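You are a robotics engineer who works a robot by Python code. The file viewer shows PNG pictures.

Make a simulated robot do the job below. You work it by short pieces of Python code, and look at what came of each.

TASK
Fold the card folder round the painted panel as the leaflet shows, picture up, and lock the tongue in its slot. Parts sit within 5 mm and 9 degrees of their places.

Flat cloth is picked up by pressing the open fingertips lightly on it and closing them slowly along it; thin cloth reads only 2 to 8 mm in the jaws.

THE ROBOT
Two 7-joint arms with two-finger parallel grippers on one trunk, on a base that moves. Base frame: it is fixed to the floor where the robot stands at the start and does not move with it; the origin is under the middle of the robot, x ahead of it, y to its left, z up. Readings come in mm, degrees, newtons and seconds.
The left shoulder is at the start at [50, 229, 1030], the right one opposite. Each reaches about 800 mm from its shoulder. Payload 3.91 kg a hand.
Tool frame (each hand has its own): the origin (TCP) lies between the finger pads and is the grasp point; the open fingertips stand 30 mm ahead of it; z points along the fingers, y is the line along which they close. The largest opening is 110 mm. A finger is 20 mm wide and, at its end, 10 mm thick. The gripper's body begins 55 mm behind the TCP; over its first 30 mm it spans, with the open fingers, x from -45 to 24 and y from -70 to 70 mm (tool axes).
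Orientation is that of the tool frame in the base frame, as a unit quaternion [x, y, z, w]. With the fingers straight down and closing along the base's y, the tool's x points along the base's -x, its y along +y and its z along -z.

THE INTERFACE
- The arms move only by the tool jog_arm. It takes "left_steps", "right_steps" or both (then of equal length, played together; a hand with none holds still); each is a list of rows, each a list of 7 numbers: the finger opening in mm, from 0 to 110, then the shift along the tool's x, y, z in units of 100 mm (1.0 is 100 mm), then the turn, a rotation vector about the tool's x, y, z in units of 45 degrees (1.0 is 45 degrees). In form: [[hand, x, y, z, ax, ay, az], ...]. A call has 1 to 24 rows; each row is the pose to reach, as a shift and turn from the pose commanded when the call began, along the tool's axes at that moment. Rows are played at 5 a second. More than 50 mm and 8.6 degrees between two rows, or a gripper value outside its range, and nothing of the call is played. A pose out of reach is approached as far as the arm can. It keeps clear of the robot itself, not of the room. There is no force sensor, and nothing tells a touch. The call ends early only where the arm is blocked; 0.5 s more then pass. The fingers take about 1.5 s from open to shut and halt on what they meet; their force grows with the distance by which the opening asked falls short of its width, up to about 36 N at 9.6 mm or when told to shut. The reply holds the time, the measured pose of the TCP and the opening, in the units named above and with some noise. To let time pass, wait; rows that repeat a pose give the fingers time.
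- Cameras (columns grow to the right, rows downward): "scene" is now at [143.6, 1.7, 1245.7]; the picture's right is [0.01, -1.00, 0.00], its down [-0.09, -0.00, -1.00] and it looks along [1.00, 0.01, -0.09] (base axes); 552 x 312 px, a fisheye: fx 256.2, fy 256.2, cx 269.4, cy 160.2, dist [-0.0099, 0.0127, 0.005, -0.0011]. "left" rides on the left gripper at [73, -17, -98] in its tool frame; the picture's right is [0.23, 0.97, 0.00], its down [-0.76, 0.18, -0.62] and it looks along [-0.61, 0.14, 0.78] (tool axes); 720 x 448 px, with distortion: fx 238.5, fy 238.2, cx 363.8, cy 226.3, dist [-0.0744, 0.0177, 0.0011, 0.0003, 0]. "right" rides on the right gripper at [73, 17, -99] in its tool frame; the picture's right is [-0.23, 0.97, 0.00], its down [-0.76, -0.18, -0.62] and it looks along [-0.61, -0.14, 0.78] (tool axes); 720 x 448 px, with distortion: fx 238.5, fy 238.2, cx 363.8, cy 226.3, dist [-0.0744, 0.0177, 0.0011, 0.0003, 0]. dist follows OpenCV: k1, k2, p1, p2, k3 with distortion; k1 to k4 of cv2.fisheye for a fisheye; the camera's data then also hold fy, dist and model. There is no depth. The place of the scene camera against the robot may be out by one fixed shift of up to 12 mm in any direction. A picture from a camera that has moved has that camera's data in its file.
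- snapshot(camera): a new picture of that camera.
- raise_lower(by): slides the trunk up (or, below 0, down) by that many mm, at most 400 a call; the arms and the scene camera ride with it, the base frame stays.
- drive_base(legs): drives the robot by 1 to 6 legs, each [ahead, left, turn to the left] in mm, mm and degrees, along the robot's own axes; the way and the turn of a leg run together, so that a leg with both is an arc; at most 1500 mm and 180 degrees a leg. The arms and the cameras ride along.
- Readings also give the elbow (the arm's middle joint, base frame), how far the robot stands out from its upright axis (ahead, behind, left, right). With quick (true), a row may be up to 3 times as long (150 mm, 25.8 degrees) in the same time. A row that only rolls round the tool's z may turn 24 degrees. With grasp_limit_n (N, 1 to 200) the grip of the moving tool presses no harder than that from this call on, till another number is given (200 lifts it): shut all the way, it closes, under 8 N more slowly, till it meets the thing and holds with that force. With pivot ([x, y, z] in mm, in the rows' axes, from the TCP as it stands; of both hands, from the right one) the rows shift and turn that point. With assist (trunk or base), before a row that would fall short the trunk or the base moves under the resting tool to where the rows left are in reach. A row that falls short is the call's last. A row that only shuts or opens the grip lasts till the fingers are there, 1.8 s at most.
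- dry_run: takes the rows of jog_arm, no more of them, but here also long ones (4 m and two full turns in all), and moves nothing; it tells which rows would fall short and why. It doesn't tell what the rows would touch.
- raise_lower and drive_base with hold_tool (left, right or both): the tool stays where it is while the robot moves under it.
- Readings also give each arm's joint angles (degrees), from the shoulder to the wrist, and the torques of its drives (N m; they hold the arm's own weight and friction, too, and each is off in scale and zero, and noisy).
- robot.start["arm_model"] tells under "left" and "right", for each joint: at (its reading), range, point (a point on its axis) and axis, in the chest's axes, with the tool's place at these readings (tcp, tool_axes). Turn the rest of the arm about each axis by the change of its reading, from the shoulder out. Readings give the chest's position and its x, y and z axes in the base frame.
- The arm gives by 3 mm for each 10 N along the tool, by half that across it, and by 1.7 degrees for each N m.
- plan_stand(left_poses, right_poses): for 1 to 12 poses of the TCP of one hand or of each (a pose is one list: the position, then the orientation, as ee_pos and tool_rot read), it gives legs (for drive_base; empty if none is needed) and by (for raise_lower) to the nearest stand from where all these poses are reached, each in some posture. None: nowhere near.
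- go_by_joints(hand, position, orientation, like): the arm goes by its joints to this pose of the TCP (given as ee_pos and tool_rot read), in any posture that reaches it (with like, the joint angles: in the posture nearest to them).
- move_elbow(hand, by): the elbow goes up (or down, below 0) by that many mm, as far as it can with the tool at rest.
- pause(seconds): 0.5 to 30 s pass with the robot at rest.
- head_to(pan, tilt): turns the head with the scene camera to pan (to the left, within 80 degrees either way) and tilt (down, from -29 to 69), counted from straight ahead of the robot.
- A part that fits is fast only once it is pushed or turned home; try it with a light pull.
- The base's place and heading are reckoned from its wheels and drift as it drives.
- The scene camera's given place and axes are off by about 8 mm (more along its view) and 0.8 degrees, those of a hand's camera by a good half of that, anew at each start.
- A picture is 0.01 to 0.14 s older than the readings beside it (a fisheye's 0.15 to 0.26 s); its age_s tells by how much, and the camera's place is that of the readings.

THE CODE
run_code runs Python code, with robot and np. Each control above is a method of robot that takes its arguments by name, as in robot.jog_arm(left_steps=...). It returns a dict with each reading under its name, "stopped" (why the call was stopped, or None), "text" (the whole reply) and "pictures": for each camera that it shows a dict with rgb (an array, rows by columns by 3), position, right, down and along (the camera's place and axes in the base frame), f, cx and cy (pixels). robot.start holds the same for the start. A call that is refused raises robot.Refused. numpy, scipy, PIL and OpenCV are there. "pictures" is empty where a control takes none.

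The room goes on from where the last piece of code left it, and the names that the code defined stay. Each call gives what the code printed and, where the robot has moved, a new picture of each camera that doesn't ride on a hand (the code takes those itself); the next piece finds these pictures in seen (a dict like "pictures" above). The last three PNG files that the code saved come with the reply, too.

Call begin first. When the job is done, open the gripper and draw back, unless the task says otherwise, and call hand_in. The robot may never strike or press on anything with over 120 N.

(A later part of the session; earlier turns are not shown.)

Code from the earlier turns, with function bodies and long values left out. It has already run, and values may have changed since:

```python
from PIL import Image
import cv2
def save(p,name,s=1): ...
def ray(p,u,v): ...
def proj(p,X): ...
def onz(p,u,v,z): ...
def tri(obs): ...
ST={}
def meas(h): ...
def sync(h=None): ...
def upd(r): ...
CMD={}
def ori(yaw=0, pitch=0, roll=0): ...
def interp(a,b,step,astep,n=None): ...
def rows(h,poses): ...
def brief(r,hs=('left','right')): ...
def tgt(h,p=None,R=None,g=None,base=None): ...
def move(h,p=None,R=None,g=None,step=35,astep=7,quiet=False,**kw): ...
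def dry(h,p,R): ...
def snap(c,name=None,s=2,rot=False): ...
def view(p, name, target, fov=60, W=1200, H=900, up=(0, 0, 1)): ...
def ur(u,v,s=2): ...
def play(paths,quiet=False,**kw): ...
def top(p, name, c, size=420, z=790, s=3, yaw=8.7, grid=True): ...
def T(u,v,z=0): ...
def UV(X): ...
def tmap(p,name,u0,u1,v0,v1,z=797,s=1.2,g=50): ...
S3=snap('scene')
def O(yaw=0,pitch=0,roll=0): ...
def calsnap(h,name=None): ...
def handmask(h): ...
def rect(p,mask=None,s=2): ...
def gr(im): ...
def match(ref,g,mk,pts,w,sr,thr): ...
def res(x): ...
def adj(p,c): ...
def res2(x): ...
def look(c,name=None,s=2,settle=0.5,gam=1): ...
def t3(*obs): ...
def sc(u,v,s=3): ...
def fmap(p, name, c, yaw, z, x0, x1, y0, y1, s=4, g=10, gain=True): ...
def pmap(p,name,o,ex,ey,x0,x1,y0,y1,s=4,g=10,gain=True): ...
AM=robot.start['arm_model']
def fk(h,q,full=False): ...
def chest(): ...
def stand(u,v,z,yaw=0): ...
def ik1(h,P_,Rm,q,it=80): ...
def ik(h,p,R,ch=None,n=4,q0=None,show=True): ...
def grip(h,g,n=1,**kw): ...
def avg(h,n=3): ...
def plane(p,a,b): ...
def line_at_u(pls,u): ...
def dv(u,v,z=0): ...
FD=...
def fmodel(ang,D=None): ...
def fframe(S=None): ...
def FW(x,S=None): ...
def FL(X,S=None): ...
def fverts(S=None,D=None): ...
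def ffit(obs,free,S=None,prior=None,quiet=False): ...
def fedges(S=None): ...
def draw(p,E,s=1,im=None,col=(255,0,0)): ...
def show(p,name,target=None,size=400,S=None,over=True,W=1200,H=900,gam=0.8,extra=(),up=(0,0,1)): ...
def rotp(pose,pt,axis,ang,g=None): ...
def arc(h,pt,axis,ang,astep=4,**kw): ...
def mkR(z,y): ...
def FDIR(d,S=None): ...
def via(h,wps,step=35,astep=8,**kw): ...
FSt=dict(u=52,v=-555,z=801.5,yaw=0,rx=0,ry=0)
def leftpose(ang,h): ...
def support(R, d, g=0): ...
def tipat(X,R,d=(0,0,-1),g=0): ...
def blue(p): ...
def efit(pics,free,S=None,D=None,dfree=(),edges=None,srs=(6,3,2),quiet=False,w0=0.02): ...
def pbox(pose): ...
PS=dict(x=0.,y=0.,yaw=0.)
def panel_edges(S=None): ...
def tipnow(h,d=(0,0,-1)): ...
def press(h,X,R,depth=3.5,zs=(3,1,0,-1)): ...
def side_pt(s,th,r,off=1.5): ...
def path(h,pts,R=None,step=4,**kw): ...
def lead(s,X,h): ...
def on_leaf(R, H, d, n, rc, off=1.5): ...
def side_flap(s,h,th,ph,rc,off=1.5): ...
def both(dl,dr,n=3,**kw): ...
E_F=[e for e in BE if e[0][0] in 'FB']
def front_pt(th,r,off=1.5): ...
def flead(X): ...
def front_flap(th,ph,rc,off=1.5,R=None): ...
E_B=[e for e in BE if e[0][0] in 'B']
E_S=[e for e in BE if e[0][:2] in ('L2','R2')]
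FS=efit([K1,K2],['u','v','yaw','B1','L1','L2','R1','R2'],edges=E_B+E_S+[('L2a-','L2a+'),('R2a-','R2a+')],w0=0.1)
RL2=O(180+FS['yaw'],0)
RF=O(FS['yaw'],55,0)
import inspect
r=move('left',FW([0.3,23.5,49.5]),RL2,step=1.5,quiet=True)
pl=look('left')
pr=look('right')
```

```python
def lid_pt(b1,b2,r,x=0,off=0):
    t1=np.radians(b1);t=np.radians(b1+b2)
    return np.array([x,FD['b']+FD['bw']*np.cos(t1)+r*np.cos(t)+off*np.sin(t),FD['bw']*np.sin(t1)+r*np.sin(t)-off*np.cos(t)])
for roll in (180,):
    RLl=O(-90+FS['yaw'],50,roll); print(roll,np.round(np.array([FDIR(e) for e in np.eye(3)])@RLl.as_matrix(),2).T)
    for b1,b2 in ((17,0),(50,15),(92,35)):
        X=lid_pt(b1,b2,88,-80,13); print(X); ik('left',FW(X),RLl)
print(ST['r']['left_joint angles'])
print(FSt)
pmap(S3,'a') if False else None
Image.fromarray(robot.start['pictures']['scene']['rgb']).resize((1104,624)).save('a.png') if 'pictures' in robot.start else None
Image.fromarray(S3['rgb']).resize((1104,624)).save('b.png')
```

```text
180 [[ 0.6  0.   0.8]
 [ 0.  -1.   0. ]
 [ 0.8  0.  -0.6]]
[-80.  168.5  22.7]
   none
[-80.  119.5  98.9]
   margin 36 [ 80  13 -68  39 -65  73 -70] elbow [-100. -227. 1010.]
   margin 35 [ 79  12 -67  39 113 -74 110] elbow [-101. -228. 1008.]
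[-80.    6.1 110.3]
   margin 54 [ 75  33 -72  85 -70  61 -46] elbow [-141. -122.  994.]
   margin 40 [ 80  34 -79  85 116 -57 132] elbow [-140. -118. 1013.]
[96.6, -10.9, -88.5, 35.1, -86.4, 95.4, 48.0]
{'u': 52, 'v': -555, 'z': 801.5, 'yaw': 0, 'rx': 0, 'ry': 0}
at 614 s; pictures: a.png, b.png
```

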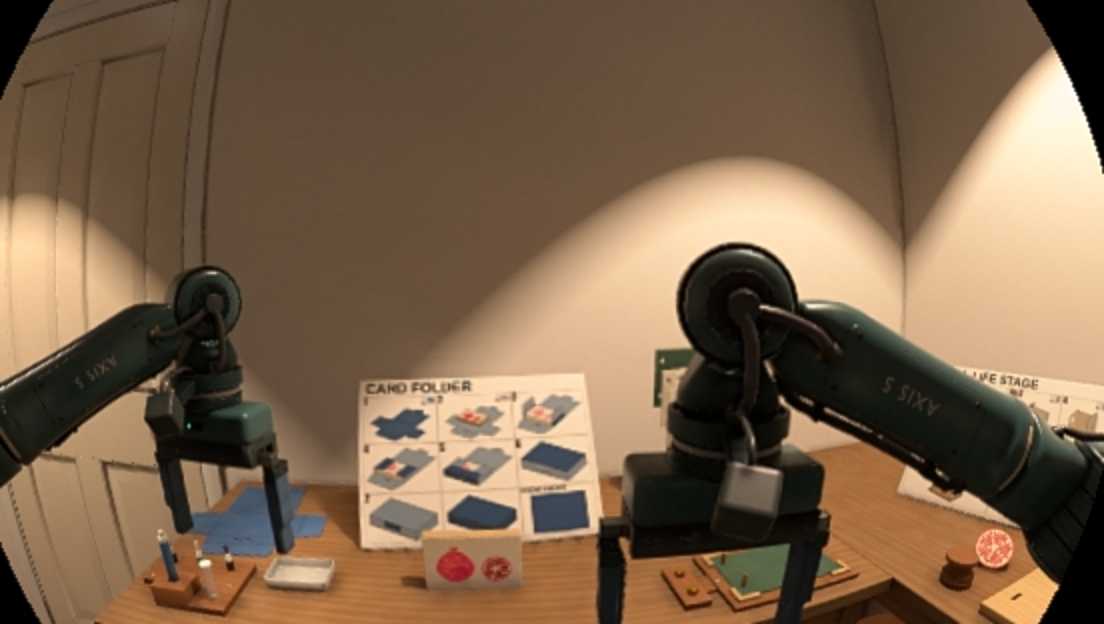

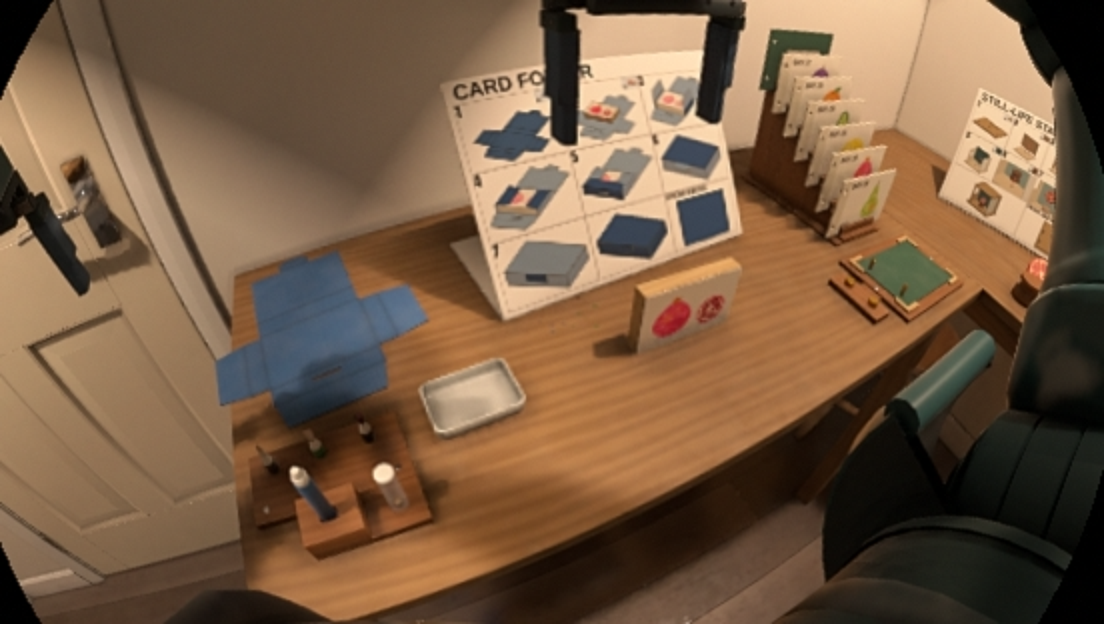

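```python
for yw in (-75,-65,-55):
    RLl=O(yw+FS['yaw'],52,180); print(yw)
    for b1,b2 in ((17,0),(92,35)):
        X=lid_pt(b1,b2,85,-85,13); ik('left',FW(X),RLl,n=2)
print(AM['left'].keys() if isinstance(AM['left'],dict) else AM['left'])
print([j['range'] for j in robot.start['arm_model']['left']['joints']] if 'joints' in robot.start['arm_model']['left'] else robot.start['arm_model']['left'])
```

```text
-75
   margin 20 [ 74   5 -66  22 -66  61 -74] elbow [-102. -265.  982.]
   margin 48 [ 77  39 -78  96 -80  46 -25] elbow [-155.  -96. 1006.]
-65
   margin 37 [ 72  14 -72  42 -72  48 -54] elbow [-111. -220.  969.]
   margin 42 [ 80  41 -83 102 -94  40  -4] elbow [-158.  -89. 1019.]
-55
   margin 41 [ 73  18 -79  53 -81  37 -33] elbow [-115. -197.  974.]
   margin 38 [  83   41  -87  106 -111   39   20] elbow [-157.  -89. 1029.]
dict_keys(['at', 'range', 'point', 'axis', 'slides', 'tcp', 'tool_axes'])
{'at': [107.39, 44.45, -79.81, 77.74, -81.88, 114.31, -143.76], 'range': [[-66.0, 170.0], [-23.0, 147.0], [-147.0, 147.0], [2.0, 144.0], [-164.0, 164.0], [-115.0, 115.0], [-172.0, 172.0]], 'point': [[50.0, 164.6, 0.0], [50.0, 229.0, 0.0], [113.4, 294.1, 19.8], [273.3, 432.0, 73.6], [354.7, 397.1, 115.7], [504.7, 287.3, 199.7], [504.7, 287.3, 144.7]], 'axis': [[0.0, -1.0, 0.0], [-0.2989, 0.0, 0.9543], [-0.6812, -0.7003, -0.2134], [0.4124, -0.1263, -0.9022], [-0.7357, 0.5379, -0.4116], [0.5902, 0.8073, 0.0002], [-0.0001, -0.0002, 1.0]], 'slides': [False, False, False, False, False, False, False], 'tcp': [504.8, 287.4, 9.7], 'tool_axes': [[-1.0, -0.0013, -0.0001], [-0.0013, 1.0, 0.0002], [0.0001, 0.0002, -1.0]]}
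at 614 s; pictures: none, as the robot has not moved
```

```python
RLa=O(-68+FS['yaw'],52,180)
via('left',[(FW([-70,80,150]),O(-50+FS['yaw'],20,180),0),(FW([-130,135,90]),RLa,0)])
for th,ph in ((66,118),(72,136),(80,150),(88,164),(92,176),(92,184),(92,188)):
    r=move('right',front_flap(th,ph,38+(ph>170)*2),RF,step=8,quiet=True)
print(FL(meas('right')[0]),FL(CMD['right'][0]),r['right_joint torques'])
FS.update(L1=85,L2=92,R1=85,R2=92,F1=92,F2=90)
pl=look('left'); pr=look('right')
show(pl,'a',FW([-40,110,25]),320); show(pr,'b',FW([0,-30,25]),260)
```

```text
left pos [799.2 229.6 892.4] err [ 1.9 -0.7  0.9] rot err [ 0.1  0.1 -0.2] w 0.1 q [74.1, 26.5, -67.5, 60.2, -75.5, 55.4, -45.7]
[ -1.  -32.2  53.3] [  0.  -32.3  51.5] [8.5, -0.25, 3.9, -0.37, 0.02, -0.02, 0.02]
at 624 s; pictures: scene, a.png, b.png
```

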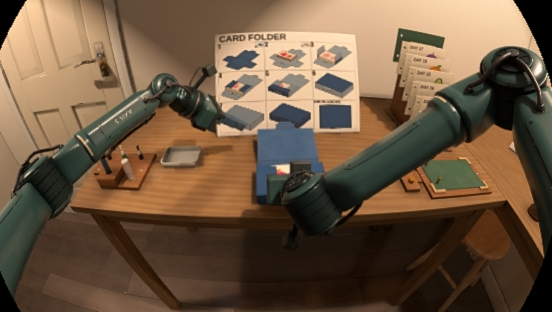

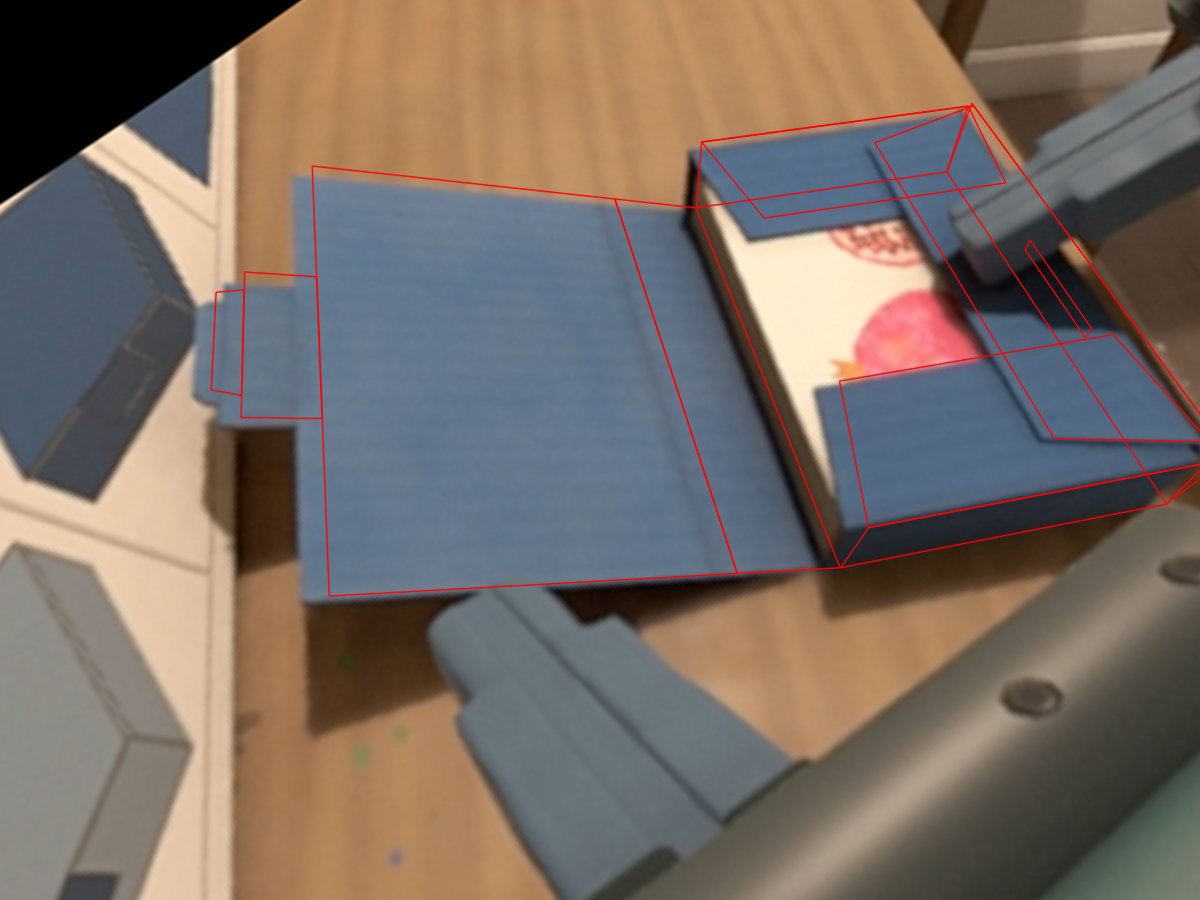

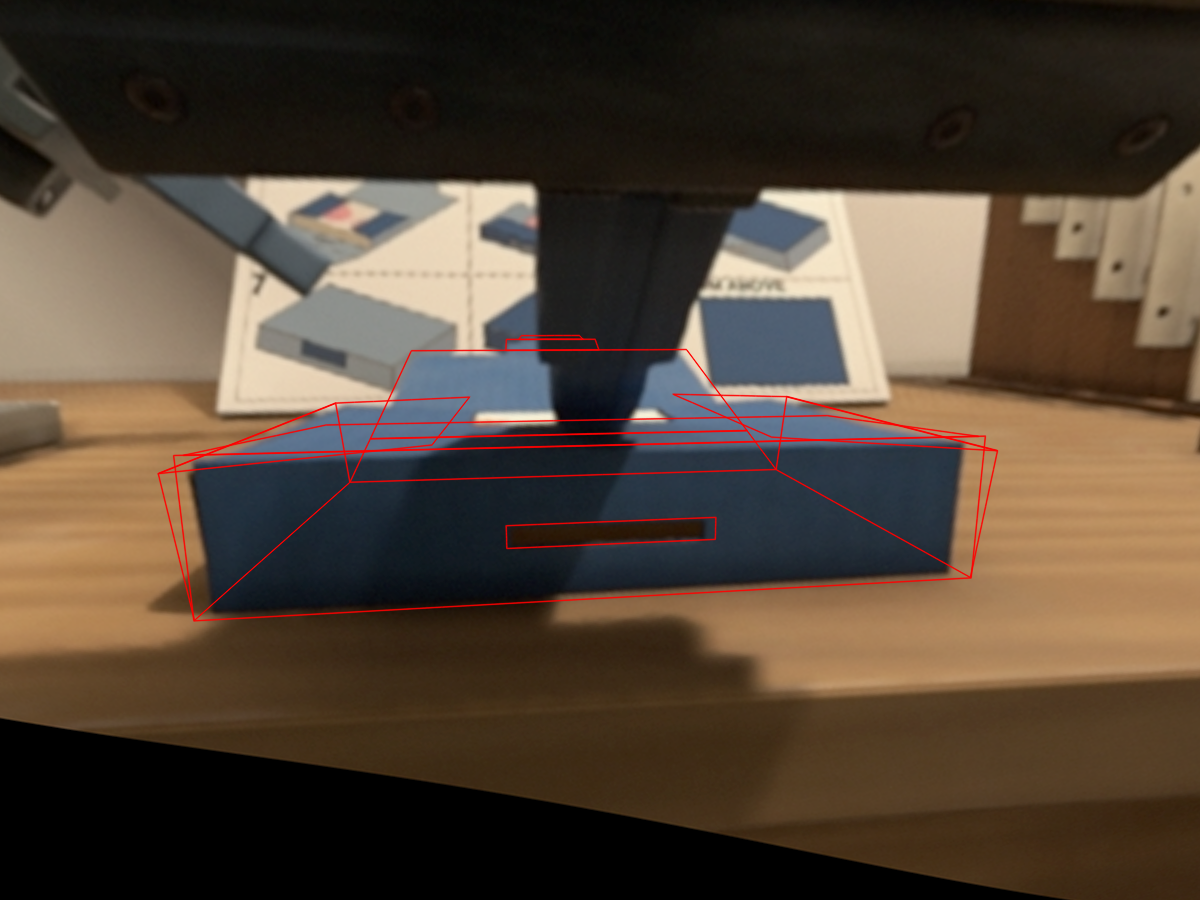

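```python
print(E_B,E_S,E_F)
FS['u']+=6
S,D=efit([pl],['u','v','yaw','B1'],dfree=('lid','nk','tp','nx','tx2'),edges=E_B+[e for e in [('B3a-','B3b-'),('B3a+','B3b+'),('B4b-','B4b+'),('B4a-','B4b-'),('B4a+','B4b+'),('R1b-','R1b+')] if e not in E_B])
FS.update(S)
show(pl,'a',FW([-10,90,25]),320); show(pl,'b',FW(lid_pt(FS['B1'],0,115)),90,over=False,up=FDIR([0,1,0]));show(pl,'c',FW(lid_pt(FS['B1'],0,115)),90,up=FDIR([0,1,0]))
```

```text
[('B1a-', 'B1b-'), ('B1a+', 'B1b+'), ('B2a-', 'B2b-'), ('B2a+', 'B2b+'), ('B2b-', 'B3a-'), ('B2b+', 'B3a+'), ('B3a-', 'B3b-'), ('B3a+', 'B3b+'), ('B4b-', 'B4b+')] [('L2a-', 'L2b-'), ('L2a+', 'L2b+'), ('L2b-', 'L2b+'), ('R2a-', 'R2b-'), ('R2a+', 'R2b+'), ('R2b-', 'R2b+')] [('F1a-', 'F1b-'), ('F1a+', 'F1b+'), ('F2a-', 'F2b-'), ('F2a+', 'F2b+'), ('F2b-', 'F2b+'), ('B1a-', 'B1b-'), ('B1a+', 'B1b+'), ('B2a-', 'B2b-'), ('B2a+', 'B2b+'), ('B2b-', 'B3a-'), ('B2b+', 'B3a+'), ('B3a-', 'B3b-'), ('B3a+', 'B3b+'), ('B4b-', 'B4b+')]
{'u': 78.0, 'v': -559.3, 'yaw': 1.5, 'B1': 15.8} {'lid': 100.8, 'nk': 20.2, 'tp': 4.4, 'nx': 25.2, 'tx2': 15.7} n 101 med 0.07
at 624 s; pictures: a.png, b.png, c.png
```

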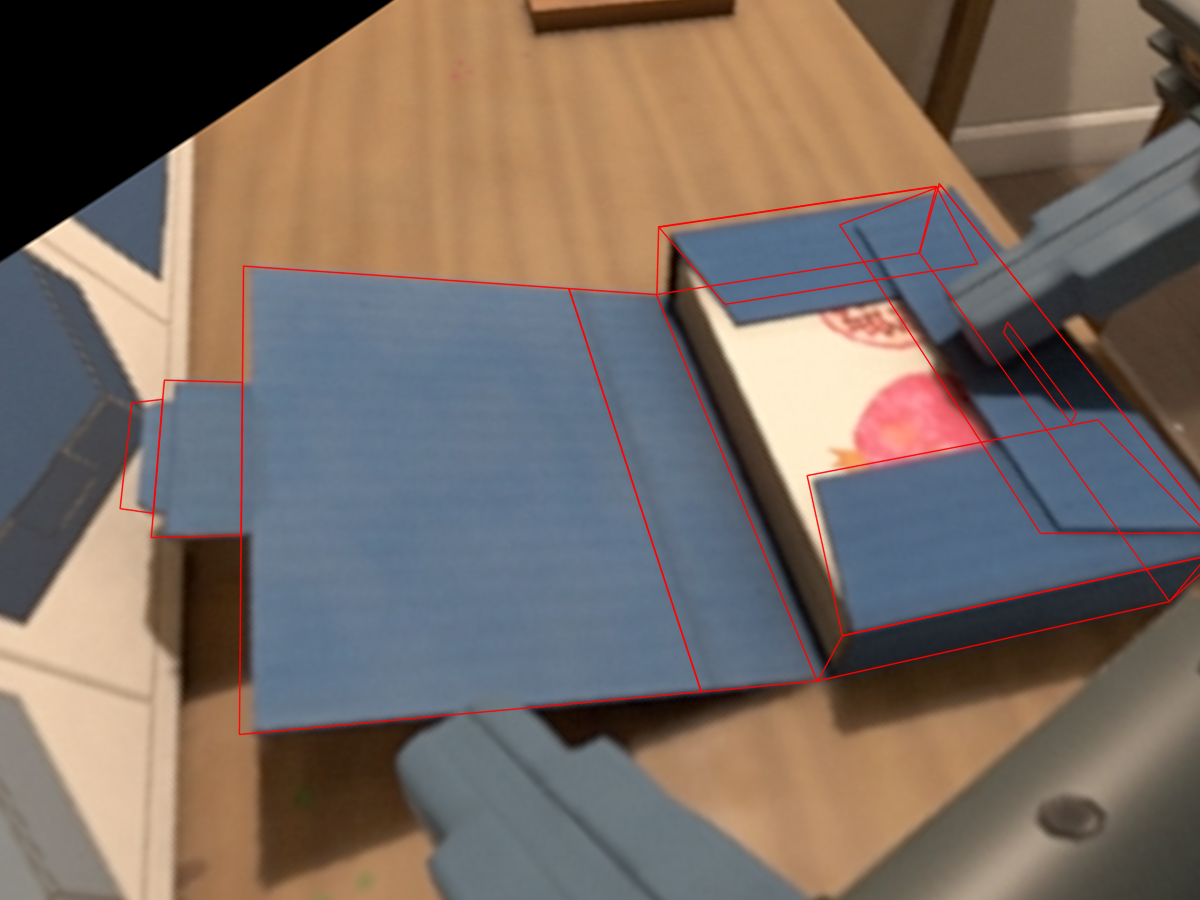

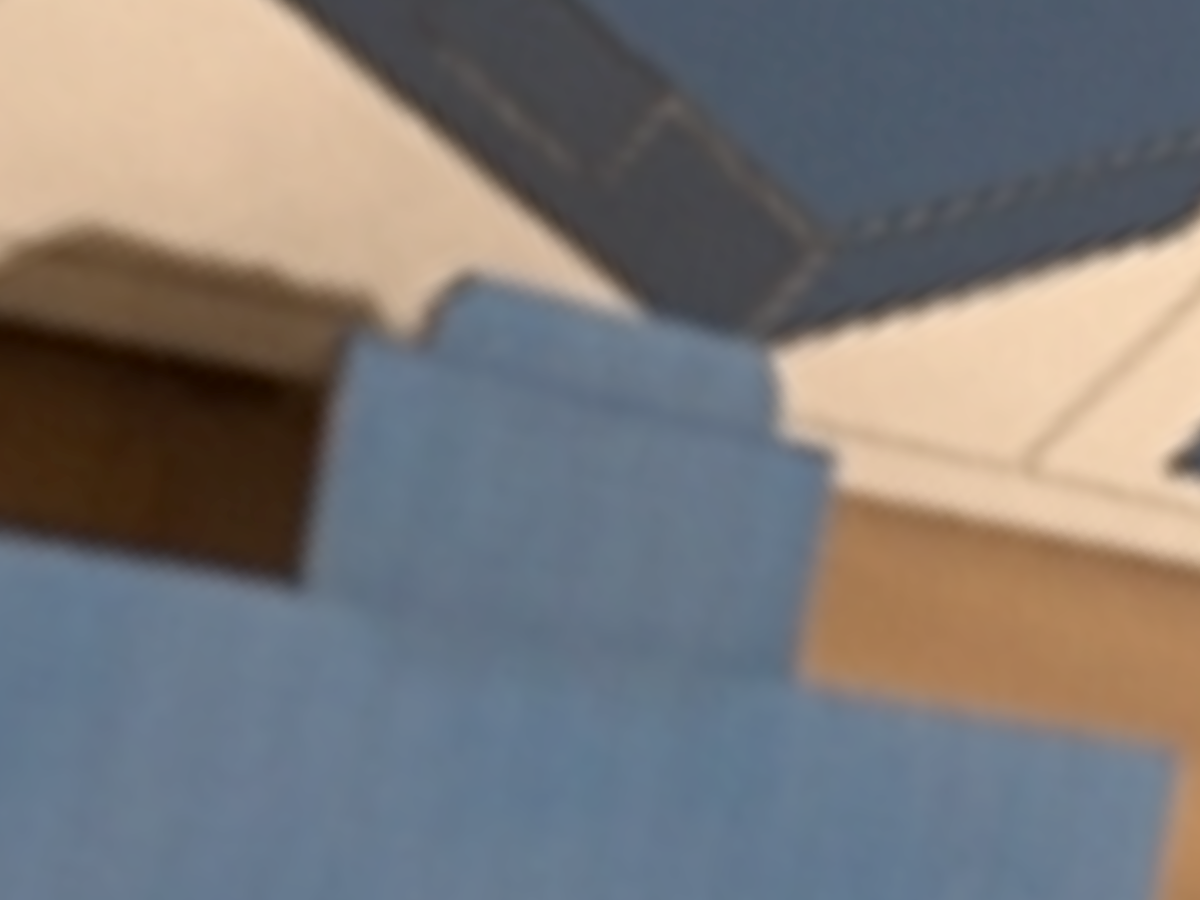

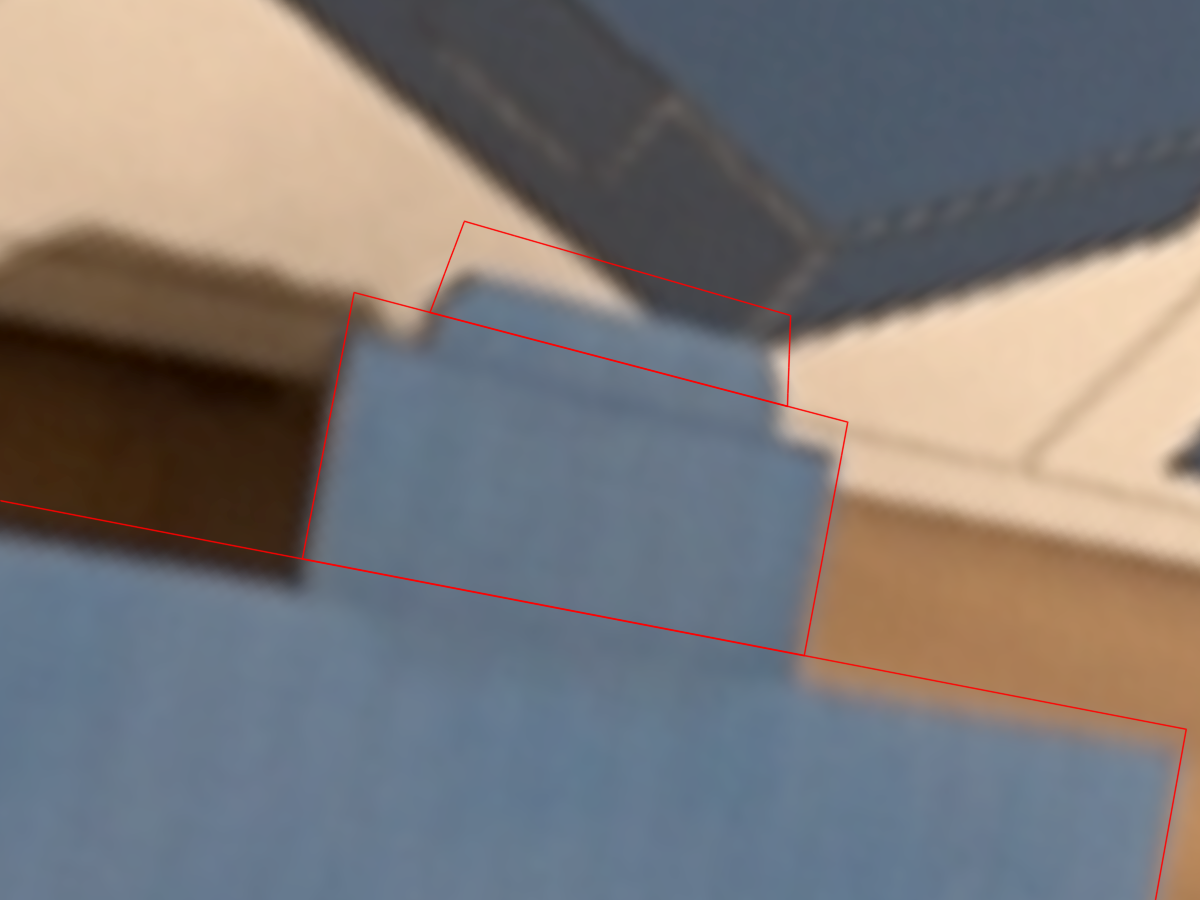

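```python
FS['u']=75.4
FS.update(efit([pl],['u','v','yaw','B1'],edges=E_B[:8]))
def planeimg(p,O_,ex,ey,x0,x1,y0,y1,s=10,g=5,name=None,gam=0.8):
    W=int((x1-x0)*s);H=int((y1-y0)*s); xx,yy=np.meshgrid(x0+np.arange(W)/s,y1-np.arange(H)/s)
    X=(np.array(O_)+xx[...,None]*np.array(ex)+yy[...,None]*np.array(ey)).reshape(-1,3)
    m=proj(p,X).astype(np.float32).reshape(H,W,2); im=cv2.remap(p['rgb'],m[...,0],m[...,1],cv2.INTER_CUBIC); im=(255*(im/255.)**gam).astype(np.uint8)
    if g:
        ov=im.copy()
        for y in np.arange(np.ceil(y0/g)*g,y1,g): k=int(round((y1-y)*s)); cv2.line(ov,(0,k),(W,k),(255,255,255),1)
        for x in np.arange(np.ceil(x0/g)*g,x1,g): k=int(round((x-x0)*s)); cv2.line(ov,(k,0),(k,H),(255,255,255),1)
        im=cv2.addWeighted(im,.75,ov,.25,0)
        for y in np.arange(np.ceil(y0/g)*g,y1,g): cv2.putText(im,'%d'%y,(2,int((y1-y)*s)-2),0,.45,(255,255,0),1)
        for x in np.arange(np.ceil(x0/g)*g,x1,g): cv2.putText(im,'%d'%x,(int((x-x0)*s)+2,12),0,.45,(255,255,0),1)
    if name: Image.fromarray(im).save(name+'.png')
    return im
t=np.radians(FS['B1'])
planeimg(pl,FW(lid_pt(FS['B1'],0,FD['lid'])),FDIR([1,0,0]),FDIR([0,np.cos(t),np.sin(t)]),-40,40,-10,35,s=15,name='b')
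show(pl,'a',FW([-10,90,25]),320);
```

```text
{'u': 75.9, 'v': -559.1, 'yaw': 1.5, 'B1': 15.5} {} n 75 med 0.16
at 624 s; pictures: b.png, a.png
```

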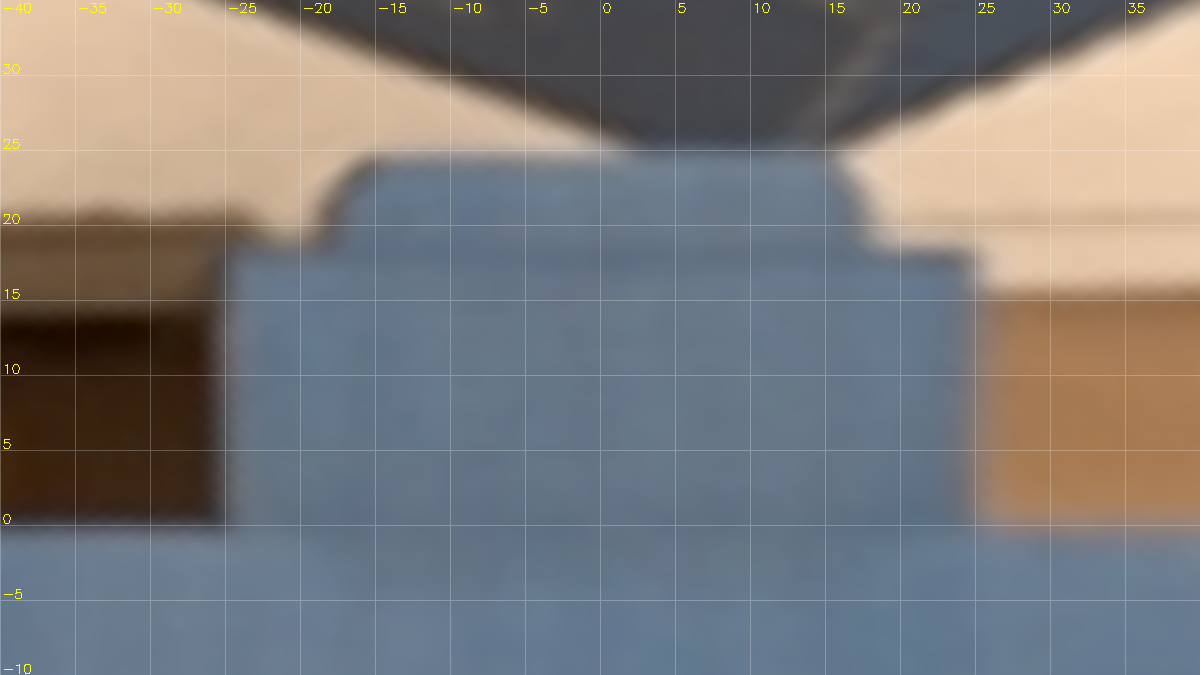

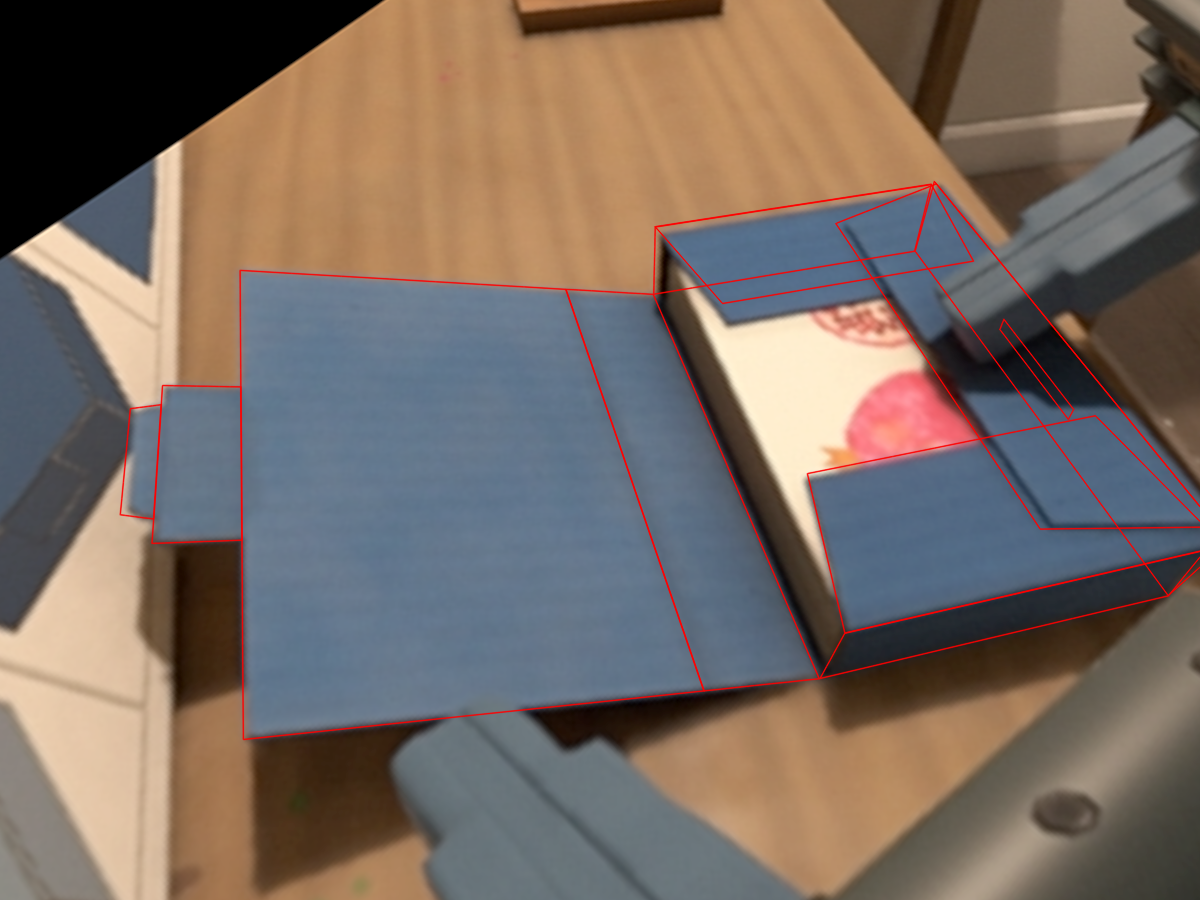

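```python
FD.update(nk=18.5,tp=6.8,tx=18,tx2=15.5,nx=25)
FP=np.array([[x,y*(9.7 if z>=0 else 15),z] for x in (-10,10) for y in (-1,1) for z in np.r_[np.linspace(29.5,0,60),np.linspace(-.1,-50,50)]])
def FDL(d): return FL(FW([0,0,0])+np.array(d))
def lid_touch(R,b1,b2,r,xt,gap=0):
    t=np.radians(b1+b2); n=np.array([0,-np.sin(t),np.cos(t)]); X=lid_pt(b1,b2,r,xt,1.5+gap)
    P_=FL(FW([0,0,0])+R.apply(FP-[0,0,30]))
    k=(P_[P_[:,0]+xt>-75.3]@n).max()
    return FW(X-n*k)-R.apply([0,0,30])
def lowest(p,R): return (p+R.apply(FP))[:,2].min()-800
for xt in (-72,-68,-64):
    p=lid_touch(RLa,15.5,0,90,xt,2); print(xt,FL(p),lowest(p,RLa))
r=move('right',front_flap(92,189,36),RF,step=4,quiet=True); print(FL(meas('right')[0]),FL(CMD['right'][0]),r['right_joint torques'])
p=lid_touch(RLa,15.5,0,90,-68,2)
via('left',[(p+FDIR([-28,-8,30]),RLa,0),(p+FDIR([-24,-8,0]),RLa,0)],step=15)
pl=look('left'); show(pl,'a',FW([-60,150,20]),200)
pr=look('right'); show(pr,'b',FW([-60,100,20]),300,over=False);
```

```text
-72 [-93.9 165.1  27.7] 3.1573698428982198
-68 [-89.9 166.1  24.1] -0.4098037224497375
-64 [-85.9 167.8  17.9] -6.602088527556475
[ -1.  -36.2  52.3] [  0.1 -36.2  51.5] [9.21, 0.64, 4.25, -0.21, 0.05, -0.12, -0.05]
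left pos [830.7 219.5 828.1] err [0.7 0.6 2.5] rot err [ 0.2  0.2 -0.1] w 0.1 q [71.0, 15.2, -65.7, 39.7, -73.1, 54.5, -60.3]
at 627 s; pictures: scene, a.png, b.png
```

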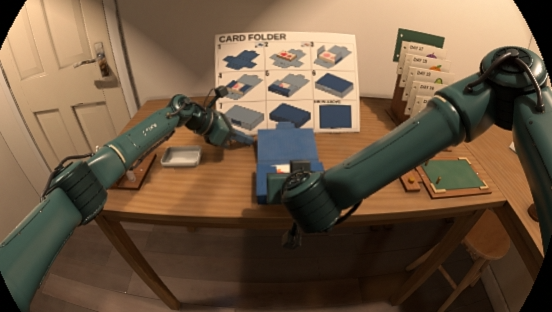

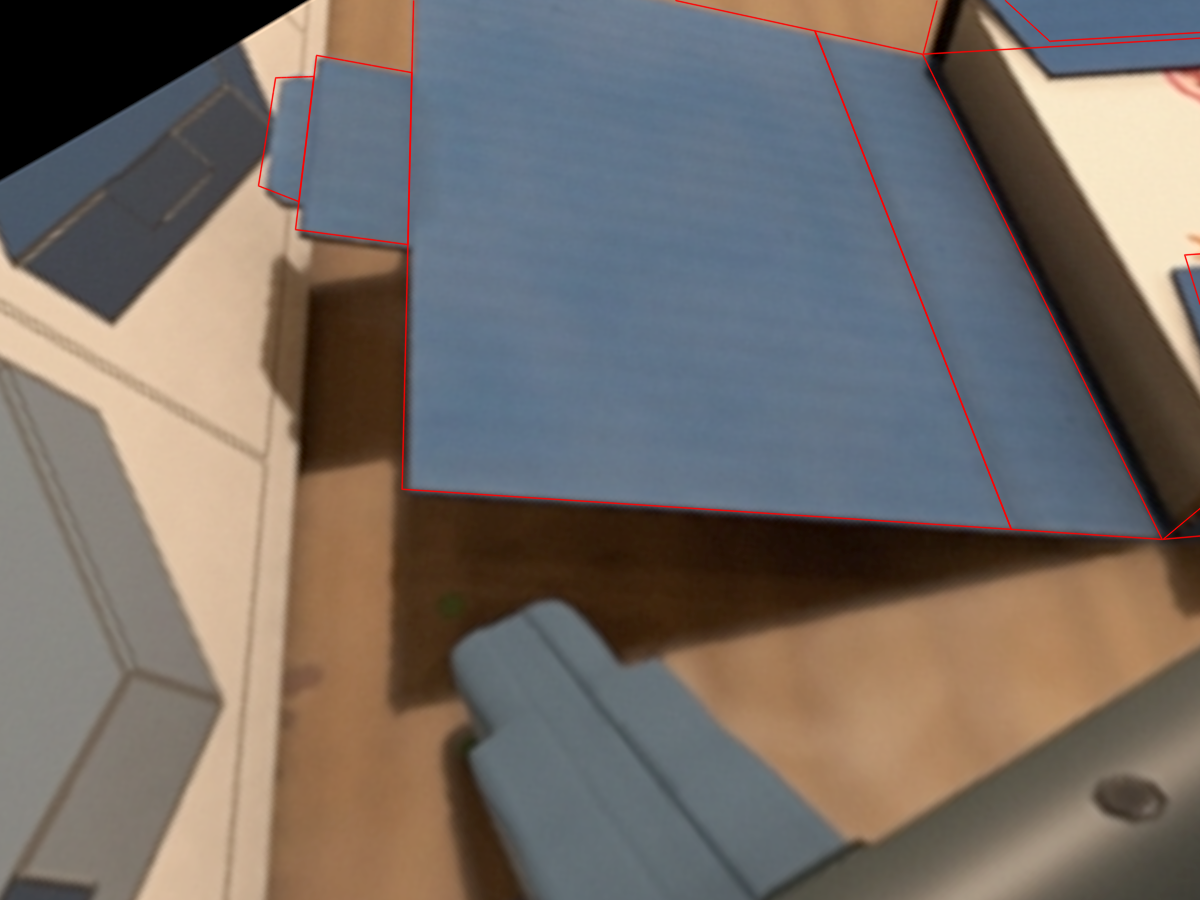

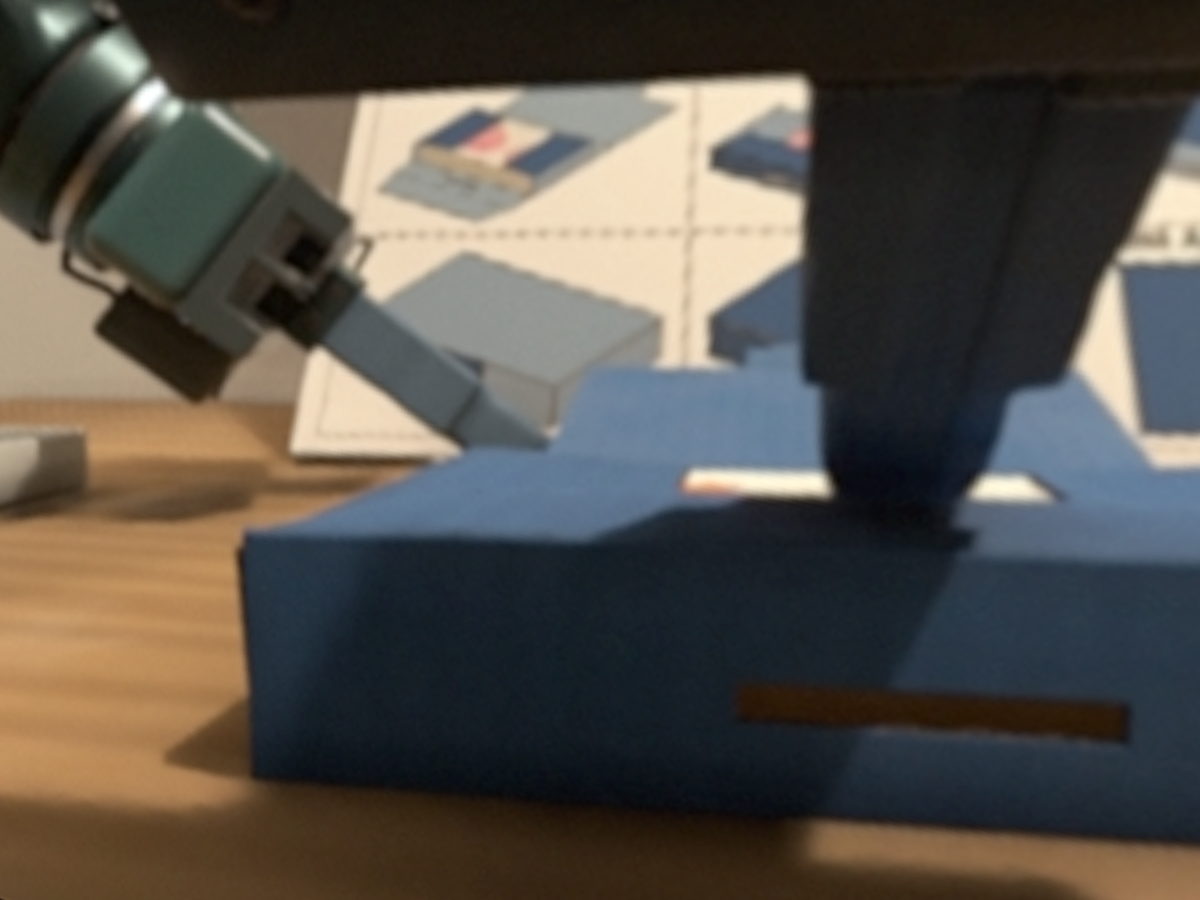

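```python
move('left',CMD['left'][0]+[0,0,4],RLa,quiet=True)
p=lid_touch(RLa,15.5,0,90,-68,2)+[0,0,4]
move('left',p,RLa,step=6)
def Rlid(tot): return O(np.interp(tot,[20,110],[-68,-88])+FS['yaw'],np.interp(tot,[20,90],[52,62]),180)
wps=[]
for b1,b2,xt in ((20,3,-66),(26,8,-64),(33,14,-62),(42,18,-60)):
    R=Rlid(b1+b2); wps.append((lid_touch(R,b1,b2,88,xt),R,0))
via('left',wps,step=8,astep=3)
FS.update(B1=42,B2=18)
pl=look('left'); show(pl,'a',FW([-30,80,40]),300)
pr=look('right'); show(pr,'b',FW([-20,50,50]),330);
```

```text
left pos [842.7 197.6 830.2] err [0.6 0.9 0.6] rot err [ 0.2  0.2 -0.1] w 0.1 q [72.8, 9.9, -65.6, 33.0, -73.0, 54.7, -61.7]
left pos [811.9 187.8 903.3] err [1.  1.9 0.4] rot err [0.3 0.  0.1] w 0.1 q [74.3, 16.9, -62.4, 47.3, -69.1, 60.9, -60.6]
at 633 s; pictures: scene, a.png, b.png
```

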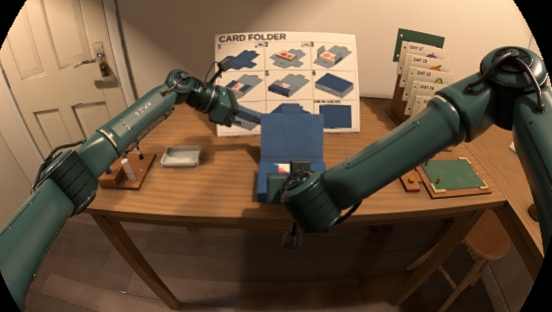

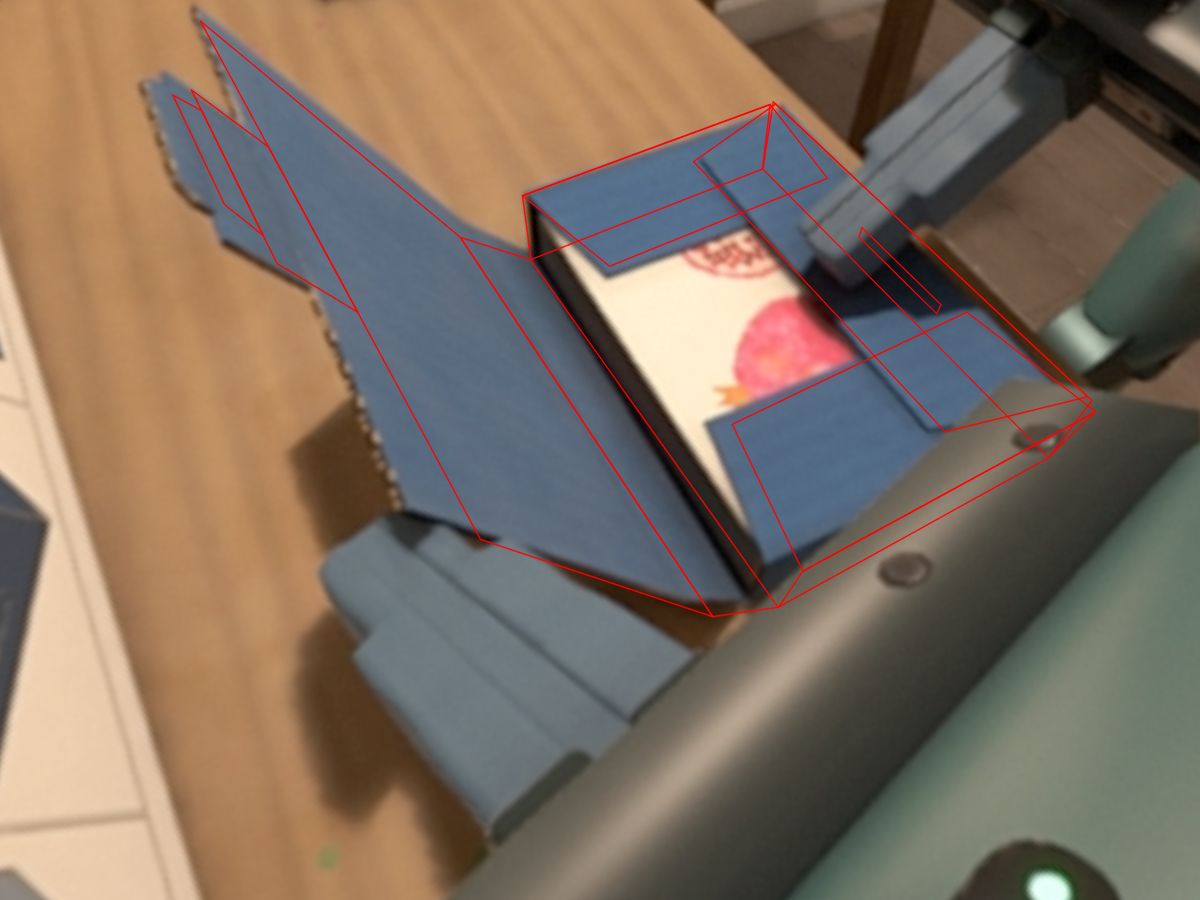

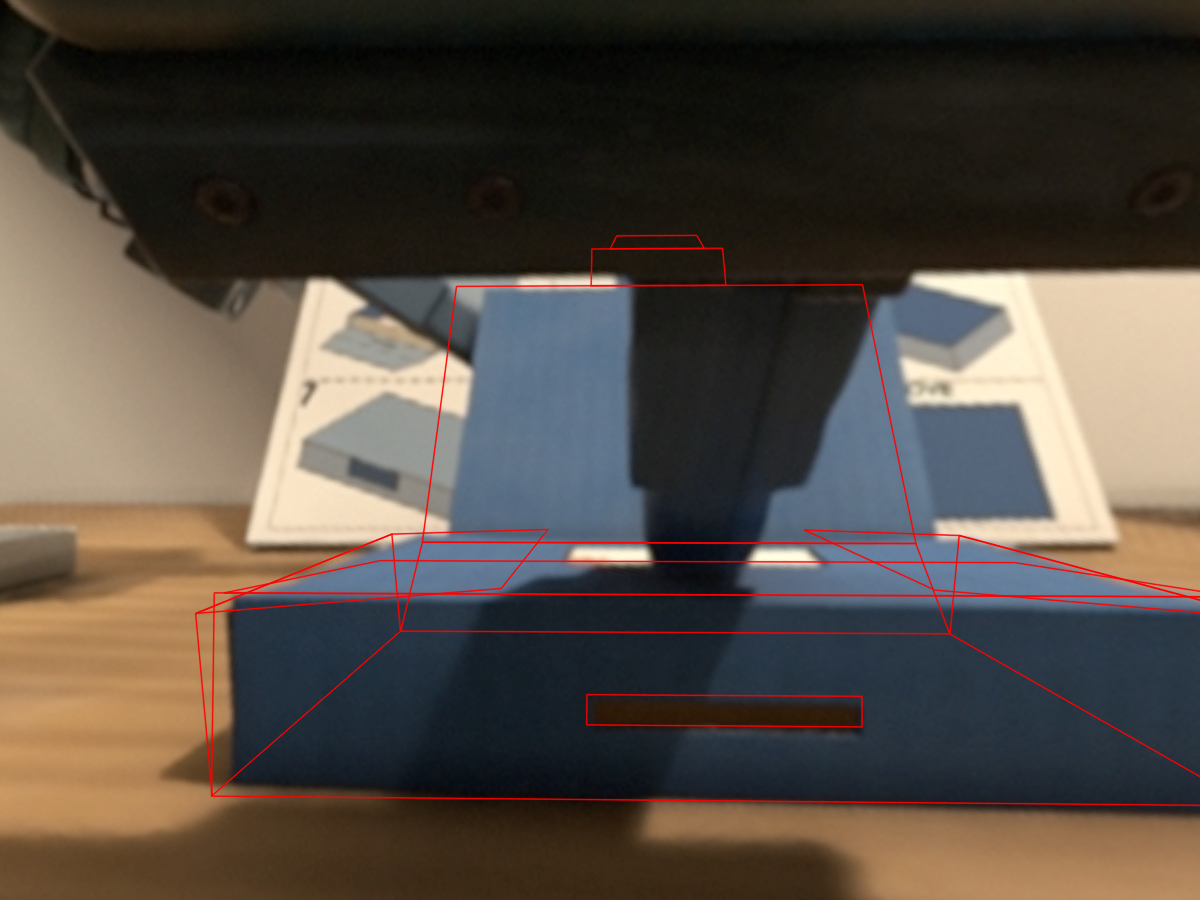

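```python
FS['yaw']-=3.5; FS['v']-=1.5
E_L=[('B1a-','B1b-'),('B1a+','B1b+'),('B2a-','B2b-'),('B2a+','B2b+'),('B2b-','B3a-'),('B2b+','B3a+')]
FS.update(efit([pl,pr],['u','v','yaw','B1','B2'],edges=E_L+[('F1a-','F1b-'),('F1a+','F1b+'),('B4b-','B4b+')],srs=(10,6,3,2)))
show(pl,'a',FW([-30,80,40]),300);show(pr,'b',FW([-20,50,50]),330);
```

```text
{'u': 78.0, 'v': -562.3, 'yaw': -1.2, 'B1': 45.7, 'B2': 12.4} {} n 118 med 0.21
at 633 s; pictures: a.png, b.png
```

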